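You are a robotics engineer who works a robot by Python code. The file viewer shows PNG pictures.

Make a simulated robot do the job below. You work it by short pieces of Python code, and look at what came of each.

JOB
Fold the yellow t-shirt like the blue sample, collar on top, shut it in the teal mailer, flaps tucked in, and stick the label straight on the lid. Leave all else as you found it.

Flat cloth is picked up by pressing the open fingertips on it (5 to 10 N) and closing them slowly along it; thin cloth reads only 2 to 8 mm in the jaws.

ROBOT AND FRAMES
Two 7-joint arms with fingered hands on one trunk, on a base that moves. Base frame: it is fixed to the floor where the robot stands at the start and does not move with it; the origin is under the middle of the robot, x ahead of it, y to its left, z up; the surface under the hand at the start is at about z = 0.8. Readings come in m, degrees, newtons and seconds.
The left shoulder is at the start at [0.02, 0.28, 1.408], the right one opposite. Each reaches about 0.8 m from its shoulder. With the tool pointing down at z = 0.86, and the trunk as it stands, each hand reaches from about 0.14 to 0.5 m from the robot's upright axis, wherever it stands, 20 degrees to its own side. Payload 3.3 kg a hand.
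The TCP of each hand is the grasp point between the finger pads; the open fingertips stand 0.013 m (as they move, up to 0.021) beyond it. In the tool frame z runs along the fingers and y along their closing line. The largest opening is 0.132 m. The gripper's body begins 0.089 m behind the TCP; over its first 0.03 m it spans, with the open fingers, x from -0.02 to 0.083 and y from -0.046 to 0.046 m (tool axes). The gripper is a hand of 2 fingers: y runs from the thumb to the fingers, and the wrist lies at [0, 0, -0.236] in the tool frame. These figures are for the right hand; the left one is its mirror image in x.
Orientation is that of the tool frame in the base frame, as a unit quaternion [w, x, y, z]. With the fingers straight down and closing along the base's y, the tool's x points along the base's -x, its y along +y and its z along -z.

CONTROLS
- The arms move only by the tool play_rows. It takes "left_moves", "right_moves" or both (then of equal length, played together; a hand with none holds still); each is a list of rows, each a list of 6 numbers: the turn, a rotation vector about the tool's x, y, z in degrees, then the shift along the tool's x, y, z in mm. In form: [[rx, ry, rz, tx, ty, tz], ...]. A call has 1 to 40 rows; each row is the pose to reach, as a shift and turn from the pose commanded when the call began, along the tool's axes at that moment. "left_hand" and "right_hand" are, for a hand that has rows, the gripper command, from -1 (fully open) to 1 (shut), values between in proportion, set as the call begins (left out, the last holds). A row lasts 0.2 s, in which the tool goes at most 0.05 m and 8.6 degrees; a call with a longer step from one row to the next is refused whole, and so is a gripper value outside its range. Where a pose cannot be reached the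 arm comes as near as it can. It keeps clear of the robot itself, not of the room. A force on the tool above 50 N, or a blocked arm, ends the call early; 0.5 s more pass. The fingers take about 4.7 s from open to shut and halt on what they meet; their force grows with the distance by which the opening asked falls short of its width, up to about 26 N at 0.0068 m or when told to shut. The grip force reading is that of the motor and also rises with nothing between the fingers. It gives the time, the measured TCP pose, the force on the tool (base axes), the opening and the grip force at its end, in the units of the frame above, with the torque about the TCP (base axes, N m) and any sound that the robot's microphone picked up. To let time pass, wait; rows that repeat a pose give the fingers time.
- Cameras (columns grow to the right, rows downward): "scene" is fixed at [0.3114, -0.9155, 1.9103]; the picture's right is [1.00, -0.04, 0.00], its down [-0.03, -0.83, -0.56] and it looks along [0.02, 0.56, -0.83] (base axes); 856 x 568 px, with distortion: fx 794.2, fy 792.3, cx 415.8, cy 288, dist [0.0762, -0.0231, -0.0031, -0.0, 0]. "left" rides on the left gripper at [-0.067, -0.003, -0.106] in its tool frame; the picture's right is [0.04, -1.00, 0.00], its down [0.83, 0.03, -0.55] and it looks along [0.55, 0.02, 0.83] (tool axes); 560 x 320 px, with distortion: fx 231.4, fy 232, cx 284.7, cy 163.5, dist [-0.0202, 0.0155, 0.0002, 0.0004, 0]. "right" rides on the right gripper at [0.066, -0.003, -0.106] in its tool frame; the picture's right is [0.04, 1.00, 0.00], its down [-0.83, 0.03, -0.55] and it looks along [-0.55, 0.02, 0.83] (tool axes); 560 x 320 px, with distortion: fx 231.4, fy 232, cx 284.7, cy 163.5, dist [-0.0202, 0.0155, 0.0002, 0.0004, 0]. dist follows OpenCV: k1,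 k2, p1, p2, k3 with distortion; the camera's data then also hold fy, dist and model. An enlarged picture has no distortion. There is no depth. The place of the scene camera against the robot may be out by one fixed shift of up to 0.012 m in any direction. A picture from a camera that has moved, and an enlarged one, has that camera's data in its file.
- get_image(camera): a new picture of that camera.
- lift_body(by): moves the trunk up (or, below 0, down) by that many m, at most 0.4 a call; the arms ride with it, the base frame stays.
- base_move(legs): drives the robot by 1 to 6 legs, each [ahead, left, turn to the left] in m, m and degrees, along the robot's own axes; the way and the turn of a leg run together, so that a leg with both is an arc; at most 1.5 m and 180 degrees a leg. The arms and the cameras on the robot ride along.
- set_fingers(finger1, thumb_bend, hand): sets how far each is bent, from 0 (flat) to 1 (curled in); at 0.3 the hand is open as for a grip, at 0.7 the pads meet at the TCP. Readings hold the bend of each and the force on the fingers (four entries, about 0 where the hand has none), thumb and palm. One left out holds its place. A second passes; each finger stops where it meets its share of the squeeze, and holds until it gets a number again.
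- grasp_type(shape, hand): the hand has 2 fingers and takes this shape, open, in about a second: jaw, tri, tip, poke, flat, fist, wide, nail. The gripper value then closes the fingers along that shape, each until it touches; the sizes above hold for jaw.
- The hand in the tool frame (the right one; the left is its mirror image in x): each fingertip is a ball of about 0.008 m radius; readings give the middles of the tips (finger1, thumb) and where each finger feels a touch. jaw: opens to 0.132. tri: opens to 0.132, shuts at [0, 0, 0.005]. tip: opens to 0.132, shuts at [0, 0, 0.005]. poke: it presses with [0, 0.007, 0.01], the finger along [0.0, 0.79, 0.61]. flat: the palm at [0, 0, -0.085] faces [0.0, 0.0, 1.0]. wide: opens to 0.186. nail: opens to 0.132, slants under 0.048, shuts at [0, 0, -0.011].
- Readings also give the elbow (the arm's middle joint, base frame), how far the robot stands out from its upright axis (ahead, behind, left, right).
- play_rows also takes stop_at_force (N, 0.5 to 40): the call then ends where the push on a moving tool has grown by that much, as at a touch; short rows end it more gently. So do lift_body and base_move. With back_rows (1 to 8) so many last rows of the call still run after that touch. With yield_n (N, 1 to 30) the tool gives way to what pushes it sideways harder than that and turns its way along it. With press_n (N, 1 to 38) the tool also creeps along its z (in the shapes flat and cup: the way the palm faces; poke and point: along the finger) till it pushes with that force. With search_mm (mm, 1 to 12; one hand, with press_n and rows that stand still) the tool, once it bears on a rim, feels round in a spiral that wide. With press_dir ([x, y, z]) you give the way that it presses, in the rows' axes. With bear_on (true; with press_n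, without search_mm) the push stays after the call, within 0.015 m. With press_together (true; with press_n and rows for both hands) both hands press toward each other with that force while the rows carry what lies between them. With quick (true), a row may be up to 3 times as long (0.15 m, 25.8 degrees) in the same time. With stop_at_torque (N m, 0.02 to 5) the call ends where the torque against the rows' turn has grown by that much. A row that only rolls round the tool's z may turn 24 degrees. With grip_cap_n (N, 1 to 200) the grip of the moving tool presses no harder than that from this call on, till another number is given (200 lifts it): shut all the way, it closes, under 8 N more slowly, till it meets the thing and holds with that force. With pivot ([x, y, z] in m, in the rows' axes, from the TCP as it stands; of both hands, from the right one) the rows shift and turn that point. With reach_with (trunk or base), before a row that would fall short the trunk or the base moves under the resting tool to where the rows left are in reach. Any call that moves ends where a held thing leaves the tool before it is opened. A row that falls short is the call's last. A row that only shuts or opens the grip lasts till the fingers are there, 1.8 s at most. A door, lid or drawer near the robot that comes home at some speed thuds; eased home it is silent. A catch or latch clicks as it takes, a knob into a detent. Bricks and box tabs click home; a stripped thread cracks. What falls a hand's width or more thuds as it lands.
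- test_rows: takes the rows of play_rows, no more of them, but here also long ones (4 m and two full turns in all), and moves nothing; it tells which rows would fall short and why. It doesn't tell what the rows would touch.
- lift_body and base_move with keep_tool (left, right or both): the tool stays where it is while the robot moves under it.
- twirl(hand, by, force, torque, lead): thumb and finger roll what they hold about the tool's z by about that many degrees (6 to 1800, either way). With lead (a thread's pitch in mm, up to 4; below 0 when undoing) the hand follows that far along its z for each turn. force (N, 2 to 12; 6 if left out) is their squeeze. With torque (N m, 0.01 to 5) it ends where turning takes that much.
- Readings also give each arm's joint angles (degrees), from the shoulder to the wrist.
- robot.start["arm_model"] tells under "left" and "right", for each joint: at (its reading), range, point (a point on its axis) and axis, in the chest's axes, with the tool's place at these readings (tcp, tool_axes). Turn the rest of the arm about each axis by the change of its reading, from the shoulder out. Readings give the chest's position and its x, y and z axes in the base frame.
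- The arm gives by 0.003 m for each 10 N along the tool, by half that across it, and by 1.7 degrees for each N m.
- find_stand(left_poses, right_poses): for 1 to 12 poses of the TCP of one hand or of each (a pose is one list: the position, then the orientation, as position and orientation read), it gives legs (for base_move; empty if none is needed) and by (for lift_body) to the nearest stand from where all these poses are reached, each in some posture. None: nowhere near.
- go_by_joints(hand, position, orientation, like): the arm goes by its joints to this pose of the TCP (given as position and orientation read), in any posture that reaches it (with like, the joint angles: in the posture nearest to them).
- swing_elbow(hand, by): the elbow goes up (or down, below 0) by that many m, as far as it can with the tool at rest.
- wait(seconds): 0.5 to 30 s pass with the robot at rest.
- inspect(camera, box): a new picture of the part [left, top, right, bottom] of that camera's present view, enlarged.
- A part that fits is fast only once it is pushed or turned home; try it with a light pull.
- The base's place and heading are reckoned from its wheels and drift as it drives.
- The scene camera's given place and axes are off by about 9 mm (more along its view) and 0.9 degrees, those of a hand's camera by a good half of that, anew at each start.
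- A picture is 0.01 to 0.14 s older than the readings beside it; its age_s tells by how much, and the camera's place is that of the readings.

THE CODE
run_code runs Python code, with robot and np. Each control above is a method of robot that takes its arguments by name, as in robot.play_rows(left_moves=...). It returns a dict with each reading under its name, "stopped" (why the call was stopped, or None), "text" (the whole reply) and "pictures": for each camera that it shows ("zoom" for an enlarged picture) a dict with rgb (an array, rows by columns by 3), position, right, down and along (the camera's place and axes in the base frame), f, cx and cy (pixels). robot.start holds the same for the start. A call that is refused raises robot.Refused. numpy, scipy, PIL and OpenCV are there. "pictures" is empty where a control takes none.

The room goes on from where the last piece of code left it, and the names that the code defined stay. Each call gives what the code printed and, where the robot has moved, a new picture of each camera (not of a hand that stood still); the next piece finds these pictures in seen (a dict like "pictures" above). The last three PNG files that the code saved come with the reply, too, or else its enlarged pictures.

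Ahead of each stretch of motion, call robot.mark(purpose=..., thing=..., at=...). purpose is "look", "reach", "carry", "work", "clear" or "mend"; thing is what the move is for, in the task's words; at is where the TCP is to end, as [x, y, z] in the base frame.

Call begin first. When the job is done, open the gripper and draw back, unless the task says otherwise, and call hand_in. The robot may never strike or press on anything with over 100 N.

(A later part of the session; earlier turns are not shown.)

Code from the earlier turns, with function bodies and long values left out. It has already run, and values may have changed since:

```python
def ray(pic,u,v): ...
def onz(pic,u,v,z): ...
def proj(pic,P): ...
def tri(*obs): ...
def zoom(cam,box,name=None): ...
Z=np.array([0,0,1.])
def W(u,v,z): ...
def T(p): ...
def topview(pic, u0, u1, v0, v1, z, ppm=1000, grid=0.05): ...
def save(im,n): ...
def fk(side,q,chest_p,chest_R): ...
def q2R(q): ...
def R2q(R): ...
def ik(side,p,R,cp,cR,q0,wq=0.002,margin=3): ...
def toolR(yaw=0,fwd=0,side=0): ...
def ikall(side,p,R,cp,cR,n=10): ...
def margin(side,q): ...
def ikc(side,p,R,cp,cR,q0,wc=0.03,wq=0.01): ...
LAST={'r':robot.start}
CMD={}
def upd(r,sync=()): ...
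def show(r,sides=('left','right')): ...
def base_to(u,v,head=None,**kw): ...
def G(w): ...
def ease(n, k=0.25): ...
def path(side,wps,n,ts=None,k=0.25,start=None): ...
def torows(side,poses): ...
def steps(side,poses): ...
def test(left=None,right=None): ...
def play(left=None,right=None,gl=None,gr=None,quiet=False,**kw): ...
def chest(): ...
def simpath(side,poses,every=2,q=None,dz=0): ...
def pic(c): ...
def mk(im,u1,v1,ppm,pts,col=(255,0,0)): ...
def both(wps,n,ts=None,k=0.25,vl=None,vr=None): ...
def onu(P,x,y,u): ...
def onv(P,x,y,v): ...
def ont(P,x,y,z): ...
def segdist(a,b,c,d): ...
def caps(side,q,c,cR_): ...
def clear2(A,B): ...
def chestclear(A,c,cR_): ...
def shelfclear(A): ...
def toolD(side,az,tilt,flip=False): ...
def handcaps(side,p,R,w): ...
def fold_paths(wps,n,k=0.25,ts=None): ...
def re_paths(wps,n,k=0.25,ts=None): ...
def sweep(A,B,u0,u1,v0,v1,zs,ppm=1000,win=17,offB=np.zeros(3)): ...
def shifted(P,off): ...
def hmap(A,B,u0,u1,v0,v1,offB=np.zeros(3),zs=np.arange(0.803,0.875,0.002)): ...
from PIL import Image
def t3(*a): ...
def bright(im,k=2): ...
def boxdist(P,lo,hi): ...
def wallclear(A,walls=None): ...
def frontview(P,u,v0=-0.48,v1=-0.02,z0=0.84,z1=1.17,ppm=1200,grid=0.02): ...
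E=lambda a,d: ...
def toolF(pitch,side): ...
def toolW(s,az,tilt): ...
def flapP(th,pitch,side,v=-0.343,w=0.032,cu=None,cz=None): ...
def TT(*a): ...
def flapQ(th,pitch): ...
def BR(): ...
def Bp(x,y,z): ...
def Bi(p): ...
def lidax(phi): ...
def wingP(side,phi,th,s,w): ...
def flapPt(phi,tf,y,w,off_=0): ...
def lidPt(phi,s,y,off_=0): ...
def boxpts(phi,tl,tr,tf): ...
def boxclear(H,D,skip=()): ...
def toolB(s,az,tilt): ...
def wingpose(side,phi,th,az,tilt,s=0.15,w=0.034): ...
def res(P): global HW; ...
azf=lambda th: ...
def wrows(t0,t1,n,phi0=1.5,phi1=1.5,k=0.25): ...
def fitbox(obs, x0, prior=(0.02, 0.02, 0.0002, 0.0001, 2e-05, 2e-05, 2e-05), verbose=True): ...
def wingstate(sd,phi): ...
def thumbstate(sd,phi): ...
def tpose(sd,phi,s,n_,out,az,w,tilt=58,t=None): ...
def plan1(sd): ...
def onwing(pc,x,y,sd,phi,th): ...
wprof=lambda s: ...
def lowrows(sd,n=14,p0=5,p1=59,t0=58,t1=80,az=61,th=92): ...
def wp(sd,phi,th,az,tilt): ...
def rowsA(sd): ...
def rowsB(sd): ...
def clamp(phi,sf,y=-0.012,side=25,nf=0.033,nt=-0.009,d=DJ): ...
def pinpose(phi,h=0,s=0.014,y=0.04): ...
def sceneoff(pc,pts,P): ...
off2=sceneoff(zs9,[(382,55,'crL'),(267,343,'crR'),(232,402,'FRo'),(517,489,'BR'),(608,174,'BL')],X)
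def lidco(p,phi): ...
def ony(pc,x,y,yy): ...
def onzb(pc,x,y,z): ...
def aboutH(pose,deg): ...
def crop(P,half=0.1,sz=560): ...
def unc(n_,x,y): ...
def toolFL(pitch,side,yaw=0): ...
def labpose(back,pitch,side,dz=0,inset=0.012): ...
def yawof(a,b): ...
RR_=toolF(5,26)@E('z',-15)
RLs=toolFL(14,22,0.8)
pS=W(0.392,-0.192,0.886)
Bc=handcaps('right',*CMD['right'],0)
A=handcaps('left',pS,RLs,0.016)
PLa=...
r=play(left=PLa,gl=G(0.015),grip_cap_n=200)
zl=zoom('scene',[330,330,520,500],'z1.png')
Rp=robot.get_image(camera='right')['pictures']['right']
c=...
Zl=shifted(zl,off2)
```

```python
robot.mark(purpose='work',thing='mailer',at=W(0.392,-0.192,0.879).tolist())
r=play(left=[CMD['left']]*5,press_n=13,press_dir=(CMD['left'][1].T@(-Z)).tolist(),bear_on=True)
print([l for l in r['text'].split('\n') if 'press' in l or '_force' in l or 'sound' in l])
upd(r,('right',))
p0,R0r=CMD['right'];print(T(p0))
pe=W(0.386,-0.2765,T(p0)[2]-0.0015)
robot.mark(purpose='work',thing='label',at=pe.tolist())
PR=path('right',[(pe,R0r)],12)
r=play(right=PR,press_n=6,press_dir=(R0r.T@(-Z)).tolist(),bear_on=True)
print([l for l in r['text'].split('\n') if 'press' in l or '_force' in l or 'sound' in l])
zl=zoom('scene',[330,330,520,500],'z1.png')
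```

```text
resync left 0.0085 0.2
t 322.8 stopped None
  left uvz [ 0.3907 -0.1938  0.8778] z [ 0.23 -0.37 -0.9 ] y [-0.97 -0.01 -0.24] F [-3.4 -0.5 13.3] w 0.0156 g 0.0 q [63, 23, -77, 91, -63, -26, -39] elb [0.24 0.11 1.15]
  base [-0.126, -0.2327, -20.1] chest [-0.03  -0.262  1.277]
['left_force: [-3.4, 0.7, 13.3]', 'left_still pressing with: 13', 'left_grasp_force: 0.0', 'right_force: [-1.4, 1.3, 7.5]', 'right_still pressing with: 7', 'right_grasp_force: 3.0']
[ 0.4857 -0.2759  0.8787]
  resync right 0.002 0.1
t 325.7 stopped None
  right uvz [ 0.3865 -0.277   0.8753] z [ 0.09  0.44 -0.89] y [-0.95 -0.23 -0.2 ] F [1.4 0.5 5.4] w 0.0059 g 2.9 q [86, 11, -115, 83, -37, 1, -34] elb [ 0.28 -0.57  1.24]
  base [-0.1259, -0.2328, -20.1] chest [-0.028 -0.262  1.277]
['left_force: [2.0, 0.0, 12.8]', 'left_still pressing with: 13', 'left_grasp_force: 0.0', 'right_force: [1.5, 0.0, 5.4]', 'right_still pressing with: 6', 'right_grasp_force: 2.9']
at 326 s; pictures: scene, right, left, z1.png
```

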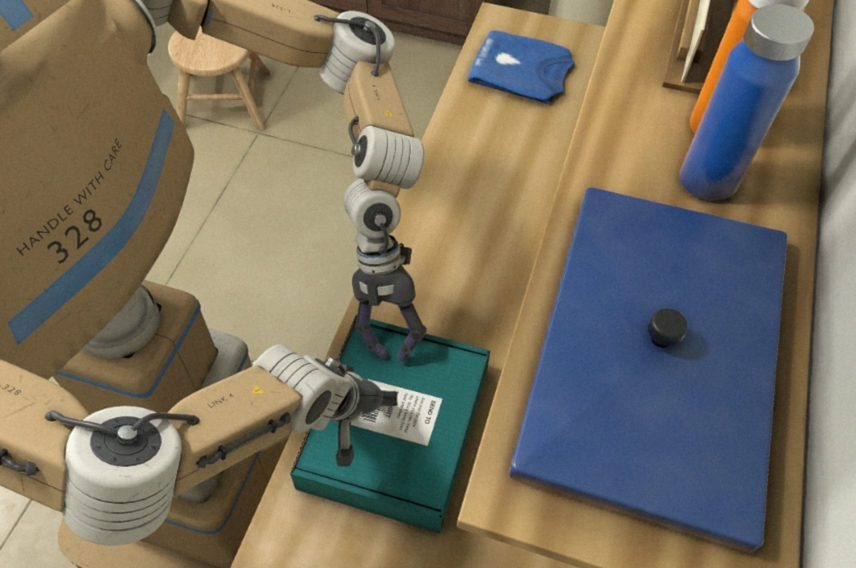

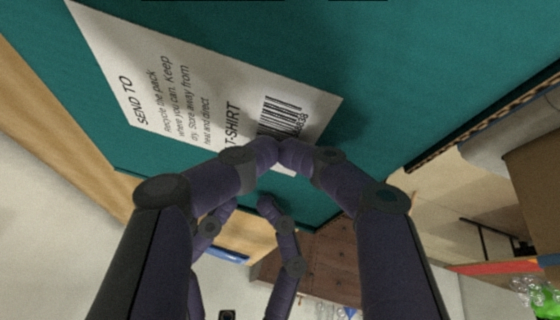

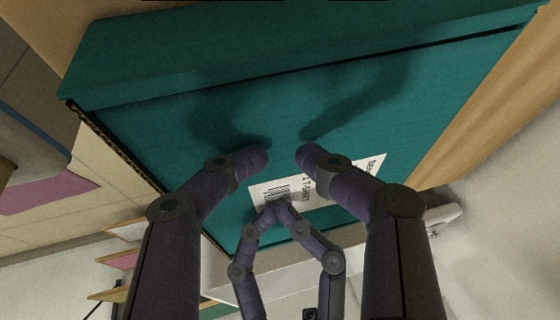

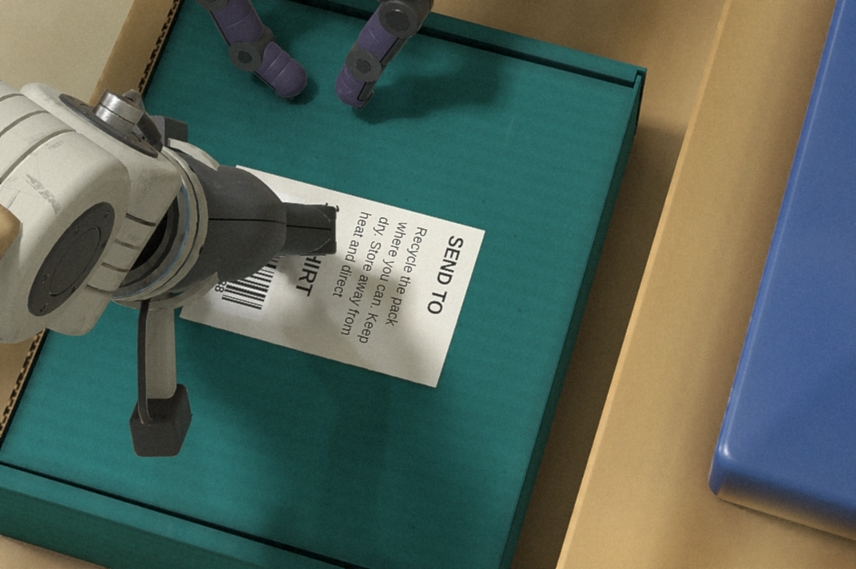

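```python
upd(r,('right',));p0,R0r=CMD['right'];t0=T(p0)
zf=lambda u:t0[2]+(u-t0[0])*0.036
wp=np.array([(t0[0],t0[1]),(0.385,-0.262),(0.388,-0.254),(0.398,-0.2525),(0.468,-0.2515),(0.478,-0.254),(0.481,-0.263),(0.482,-0.288),(0.479,-0.297),(0.469,-0.2995),(0.386,-0.301)])
d=np.r_[0,np.cumsum(np.linalg.norm(np.diff(wp,axis=0),axis=1))]
s=np.clip(ease(24,0.12),0,1)*d[-1]
uv=np.c_[np.interp(s,d,wp[:,0]),np.interp(s,d,wp[:,1])]
PR=[(W(u,v,zf(u)),R0r) for u,v in uv]
print(uv.round(3).tolist(),steps('right',PR))
robot.mark(purpose='work',thing='label',at=PR[-1][0].tolist())
r=play(right=PR,press_n=5.5,press_dir=(R0r.T@(-Z)).tolist())
print([l for l in r['text'].split('\n') if 'press' in l or '_force' in l or 'sound' in l])
zl=zoom('scene',[330,330,520,500],'z1.png')
```

```text
[[0.386, -0.273], [0.385, -0.266], [0.388, -0.255], [0.398, -0.252], [0.41, -0.252], [0.421, -0.252], [0.433, -0.252], [0.444, -0.252], [0.456, -0.252], [0.467, -0.252], [0.478, -0.254], [0.481, -0.265], [0.482, -0.277], [0.482, -0.288], [0.477, -0.297], [0.466, -0.3], [0.454, -0.3], [0.443, -0.3], [0.431, -0.3], [0.42, -0.3], [0.408, -0.301], [0.397, -0.301], [0.39, -0.301], [0.386, -0.301]] (np.float64(0.0115), np.float64(0.0))
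  resync right 0.0014 0.2
t 331.0 stopped None
  right uvz [ 0.3864 -0.3015  0.8766] z [ 0.09  0.44 -0.89] y [-0.95 -0.23 -0.21] F [1.7 0.1 5.8] w 0.0 g 13.9 q [85, 16, -113, 86, -38, 0, -36] elb [ 0.27 -0.6   1.24]
  base [-0.1259, -0.2327, -20.1] chest [-0.028 -0.262  1.277]
['left_force: [2.1, 0.8, 13.0]', 'left_still pressing with: 13', 'left_grasp_force: 0.1', 'right_force: [1.6, -0.5, 5.8]', 'right_grasp_force: 13.9']
at 331 s; pictures: scene, right, z1.png
```

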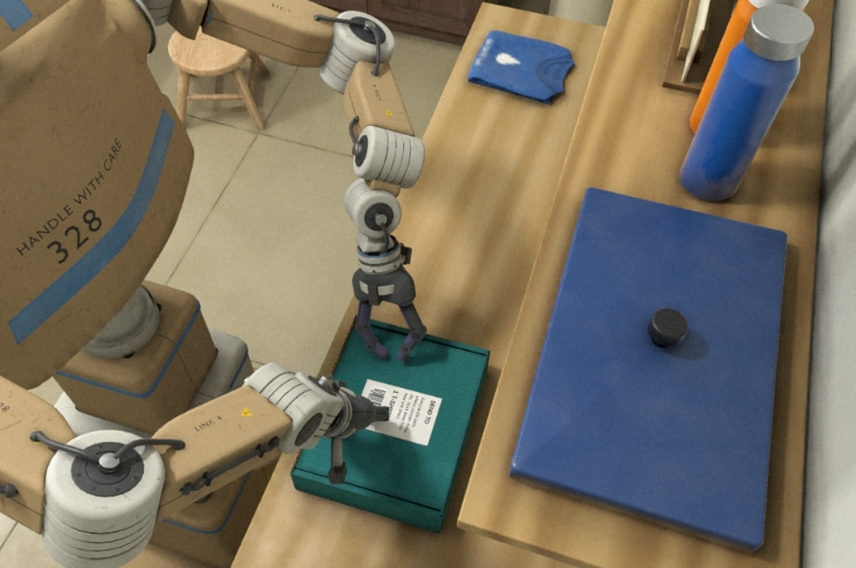

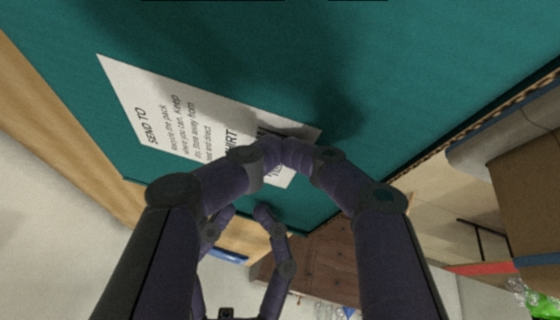

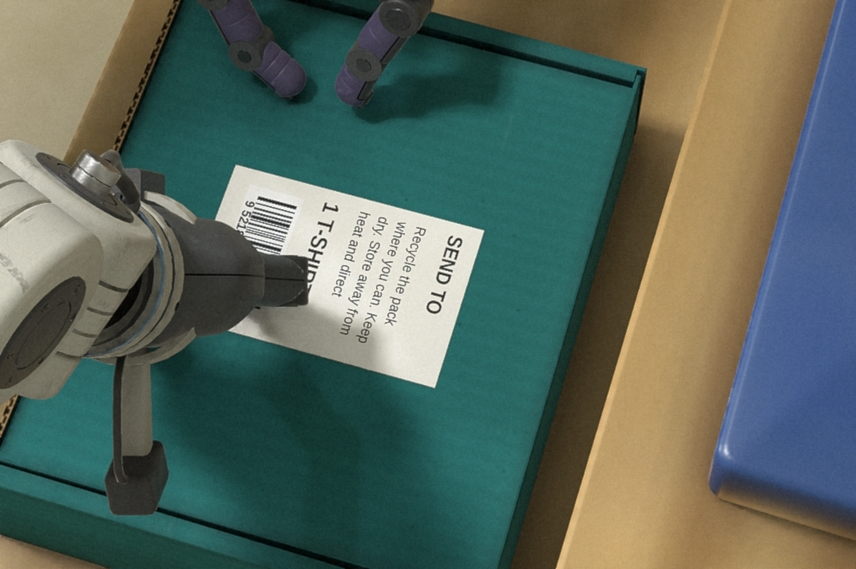

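```python
upd(LAST['r'],('left','right'))
show(LAST['r'])
pl0,Rl0=CMD['left'];pr0,Rr0=CMD['right']
pLe=W(0.33,-0.06,1.02);pRe=W(0.32,-0.47,1.02)
n=12
PL=path('left',[(pl0+Z*0.03,Rl0),(pLe,toolFL(20,15,0))],n,ts=[1,4],k=0.15)
PR=path('right',[(pr0+Z*0.03,Rr0),(pRe,toolF(20,15))],n,ts=[1,4],k=0.15)
for (a,_),(b,_) in zip(PL,PR): print(T(a).round(3),T(b).round(3))
test(PL,PR);simpath('left',PL,4);simpath('right',PR,4)
```

```text
t 331.0 stopped None
  left uvz [ 0.3937 -0.1928  0.8811] z [ 0.23 -0.37 -0.9 ] y [-0.97 -0.02 -0.24] F [ 1.7  1.5 13. ] w 0.0144 g 0.1 q [64, 23, -77, 91, -64, -26, -38] elb [0.24 0.11 1.16]
  right uvz [ 0.3864 -0.3015  0.8766] z [ 0.09  0.44 -0.89] y [-0.95 -0.23 -0.21] F [1.7 0.1 5.8] w 0.0 g 13.9 q [85, 16, -113, 86, -38, 0, -36] elb [ 0.27 -0.6   1.24]
  base [-0.1259, -0.2327, -20.1] chest [-0.028 -0.262  1.277]
[ 0.394 -0.193  0.886] [ 0.386 -0.301  0.881]
[ 0.394 -0.193  0.896] [ 0.386 -0.301  0.891]
[ 0.394 -0.193  0.907] [ 0.386 -0.301  0.903]
[ 0.393 -0.192  0.919] [ 0.386 -0.303  0.915]
[ 0.39  -0.186  0.932] [ 0.383 -0.31   0.928]
[ 0.385 -0.176  0.945] [ 0.378 -0.323  0.941]
[ 0.379 -0.161  0.958] [ 0.371 -0.342  0.955]
[ 0.37  -0.143  0.971] [ 0.361 -0.365  0.969]
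[ 0.36  -0.122  0.985] [ 0.351 -0.392  0.983]
[ 0.348 -0.097  1.   ] [ 0.339 -0.423  0.999]
[ 0.336 -0.072  1.013] [ 0.326 -0.455  1.013]
[ 0.33 -0.06  1.02] [ 0.32 -0.47  1.02]
L steps (np.float64(0.0308), np.float64(1.1))
R steps (np.float64(0.0369), np.float64(2.5))
every row is in reach
left fingertips at the last pose, as now bent (base frame): [[0.274, -0.168, 1.004], [0.302, -0.178, 1.015]]
right fingertips at the last pose, as now bent (base frame): [[0.134, -0.55, 1.014], [0.144, -0.553, 1.016]]
   3 [ 0.393 -0.192  0.919] [ 78  23 -90  97 -60 -19 -26] err 0.000 0.0 elb [0.26 0.11 1.21] j5 [ 0.34 -0.07  1.19]
   7 [ 0.37  -0.143  0.971] [  94   30 -101  115  -60  -16  -11] err 0.000 0.0 elb [0.25 0.15 1.29] j5 [ 0.3  -0.05  1.25]
   11 [ 0.33 -0.06  1.02] [ 111   45 -111  135  -60  -12   -6] err 0.000 0.0 elb [0.2  0.21 1.35] j5 [0.24 0.02 1.3 ]
   3 [ 0.386 -0.303  0.915] [  90   18 -111   92  -42    0  -32] err 0.000 0.0 elb [ 0.28 -0.6   1.26] j5 [ 0.35 -0.43  1.19]
   7 [ 0.361 -0.365  0.969] [  99   29 -110  115  -51  -11  -16] err 0.000 0.0 elb [ 0.26 -0.66  1.31] j5 [ 0.3  -0.47  1.25]
   11 [ 0.32 -0.47  1.02] [ 112   49 -112  138  -60  -13   -7] err 0.000 0.0 elb [ 0.19 -0.74  1.35] j5 [ 0.23 -0.55  1.3 ]
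at 331 s; pictures: scene
```

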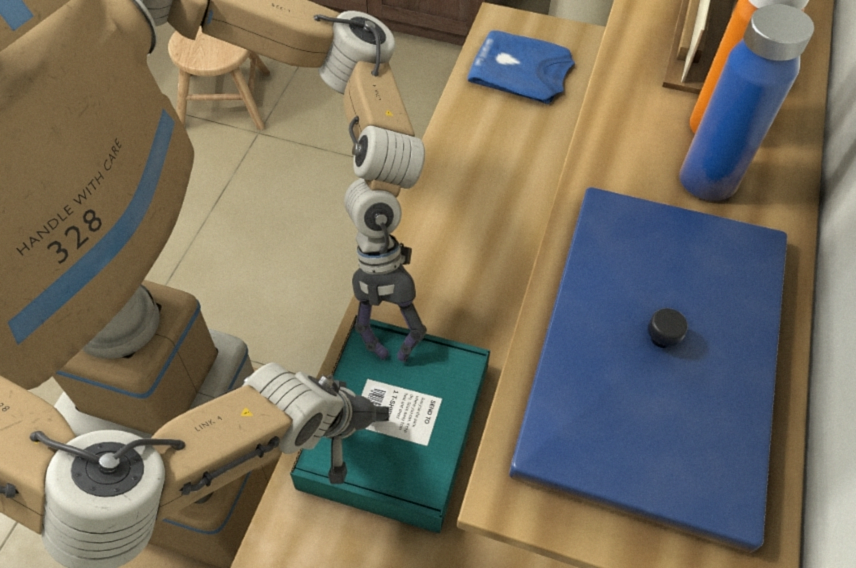

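```python
pLe=W(0.335,-0.055,1.005);pRe=W(0.325,-0.48,1.005)
PL=path('left',[(pl0+Z*0.03,Rl0),(pLe,toolFL(26,15,0))],n,ts=[0.8,4],k=0.15)
PR=path('right',[(pr0+Z*0.03,Rr0),(pRe,toolF(26,15))],n,ts=[0.8,4],k=0.15)
robot.mark(purpose='clear',thing='mailer',at=pRe.tolist())
r=play(left=PL,right=PR,gl=-0.3,gr=-0.3)
print([l for l in r['text'].split('\n') if 'press' in l or '_force' in l or 'sound' in l])
zb=zoom('scene',[275,300,515,545],'z2.png')
zr=zoom('right',[100,0,460,220],'a.png')
zq=zoom('left',[100,0,460,220],'b.png')
```

```text
t 333.9 stopped None
  left uvz [ 0.3334 -0.0548  1.0003] z [ 0.42 -0.26 -0.87] y [-0.9   0.   -0.44] F [ 0.3 -0.3  0.2] w 0.0866 g 0.0 q [92, 51, -92, 138, -70, -25, -10] elb [0.19 0.23 1.28]
  right uvz [ 0.325  -0.4807  1.0043] z [ 0.41  0.26 -0.87] y [-0.9  -0.   -0.43] F [-0.2  0.6  0.5] w 0.0835 g 0.0 q [108, 51, -112, 141, -59, -23, -9] elb [ 0.19 -0.75  1.33]
  base [-0.1259, -0.2327, -20.1] chest [-0.029 -0.263  1.274]
['left_force: [0.2, -0.4, 0.2]', 'left_grasp_force: 0.0', 'right_force: [0.0, 0.6, 0.5]', 'right_grasp_force: 0.0']
at 334 s; pictures: scene, right, left, z2.png, a.png, b.png
```

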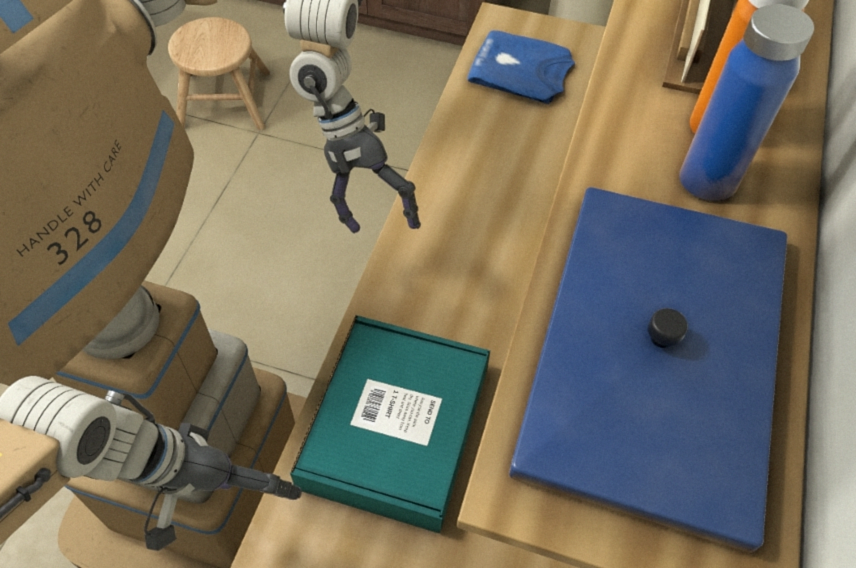

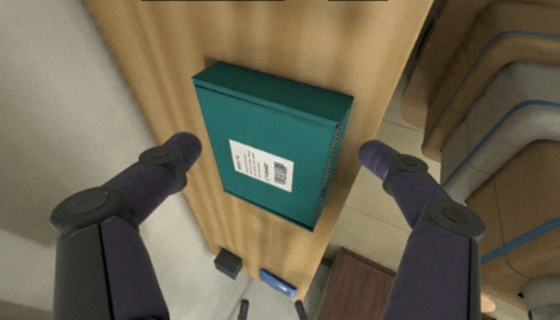

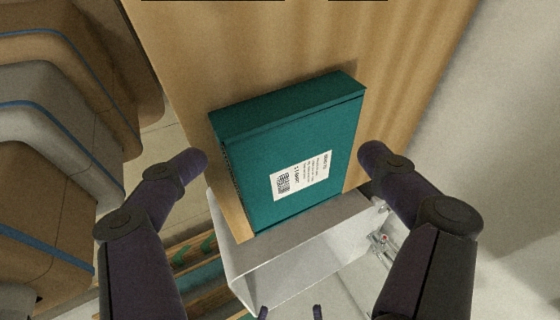

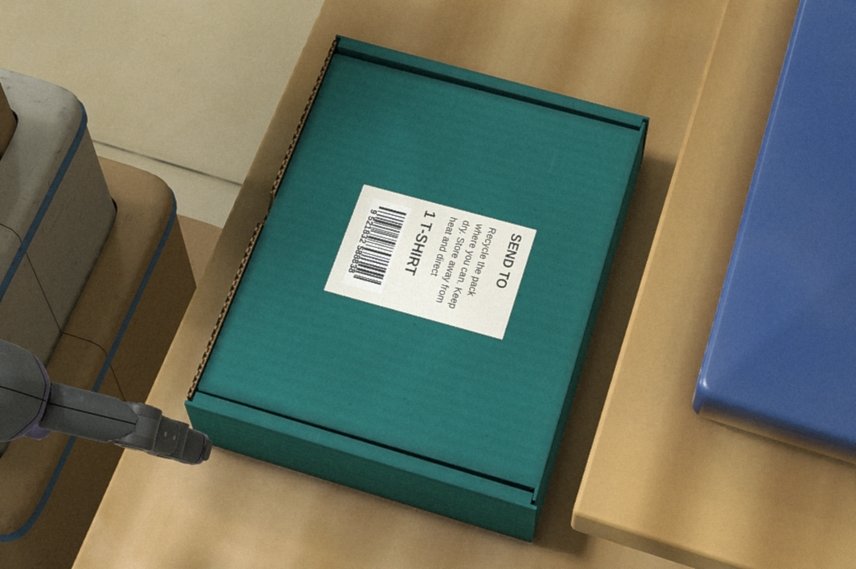

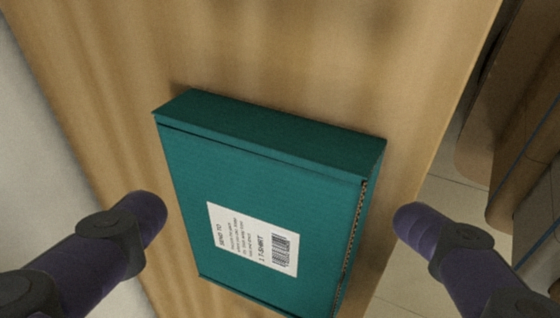

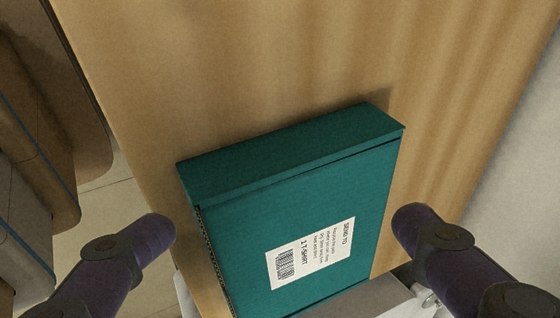

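```python
Zb=shifted(zb,off2)
b={n:onz(Zb,x,y,0.8675) for n,(x,y) in dict(FL=(337,36),BL=(648,119),BR=(536,510),FR=(186,402)).items()}
l={n:onz(Zb,x,y,z) for n,(x,y,z) in dict(FL=(363,184,0.8642),BL=(536,229,0.8657),BR=(502,339,0.8657),FR=(324,291,0.8642)).items()}
for D in (b,l):
    print(T(np.mean(list(D.values()),0)).round(4),[round(float(x),2) for x in (yawof(D['FL'],D['BL'])[0],yawof(D['FR'],D['BR'])[0],yawof(D['FR'],D['FL'])[0]-90,yawof(D['BR'],D['BL'])[0]-90)],round(yawof(D['FL'],D['BL'])[1],4))
S0=robot.start['pictures']['scene']['rgb'];S1=robot.get_image(camera='scene')['pictures']['scene']['rgb']
Image.fromarray(np.vstack([S0,S1])).save('cmp.png')
```

```text
[ 0.4283 -0.2716  0.8675] [0.86, 0.75, 1.07, 1.33] 0.216
[ 0.4306 -0.2735  0.8649] [1.67, 1.77, 1.93, 1.54] 0.1151
at 334 s; pictures: cmp.png
```

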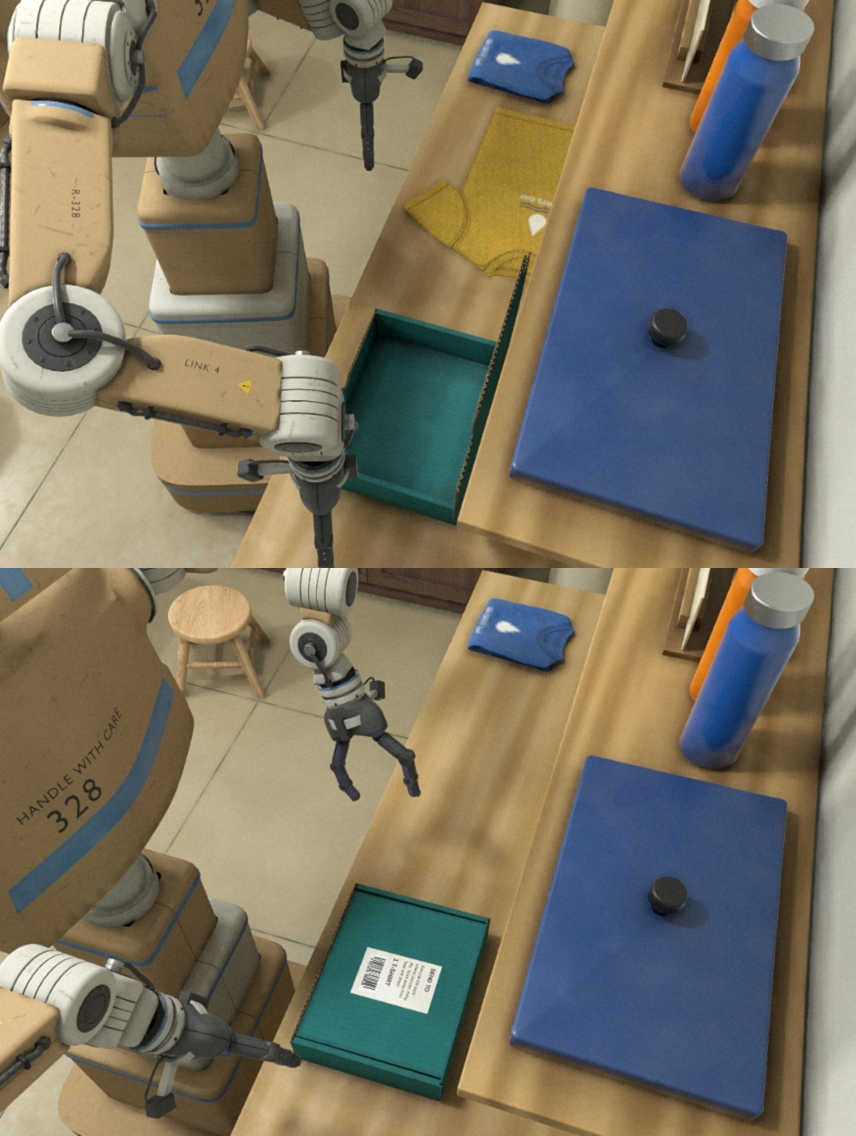

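Request:
hand_in()

```text
Handed in.
```

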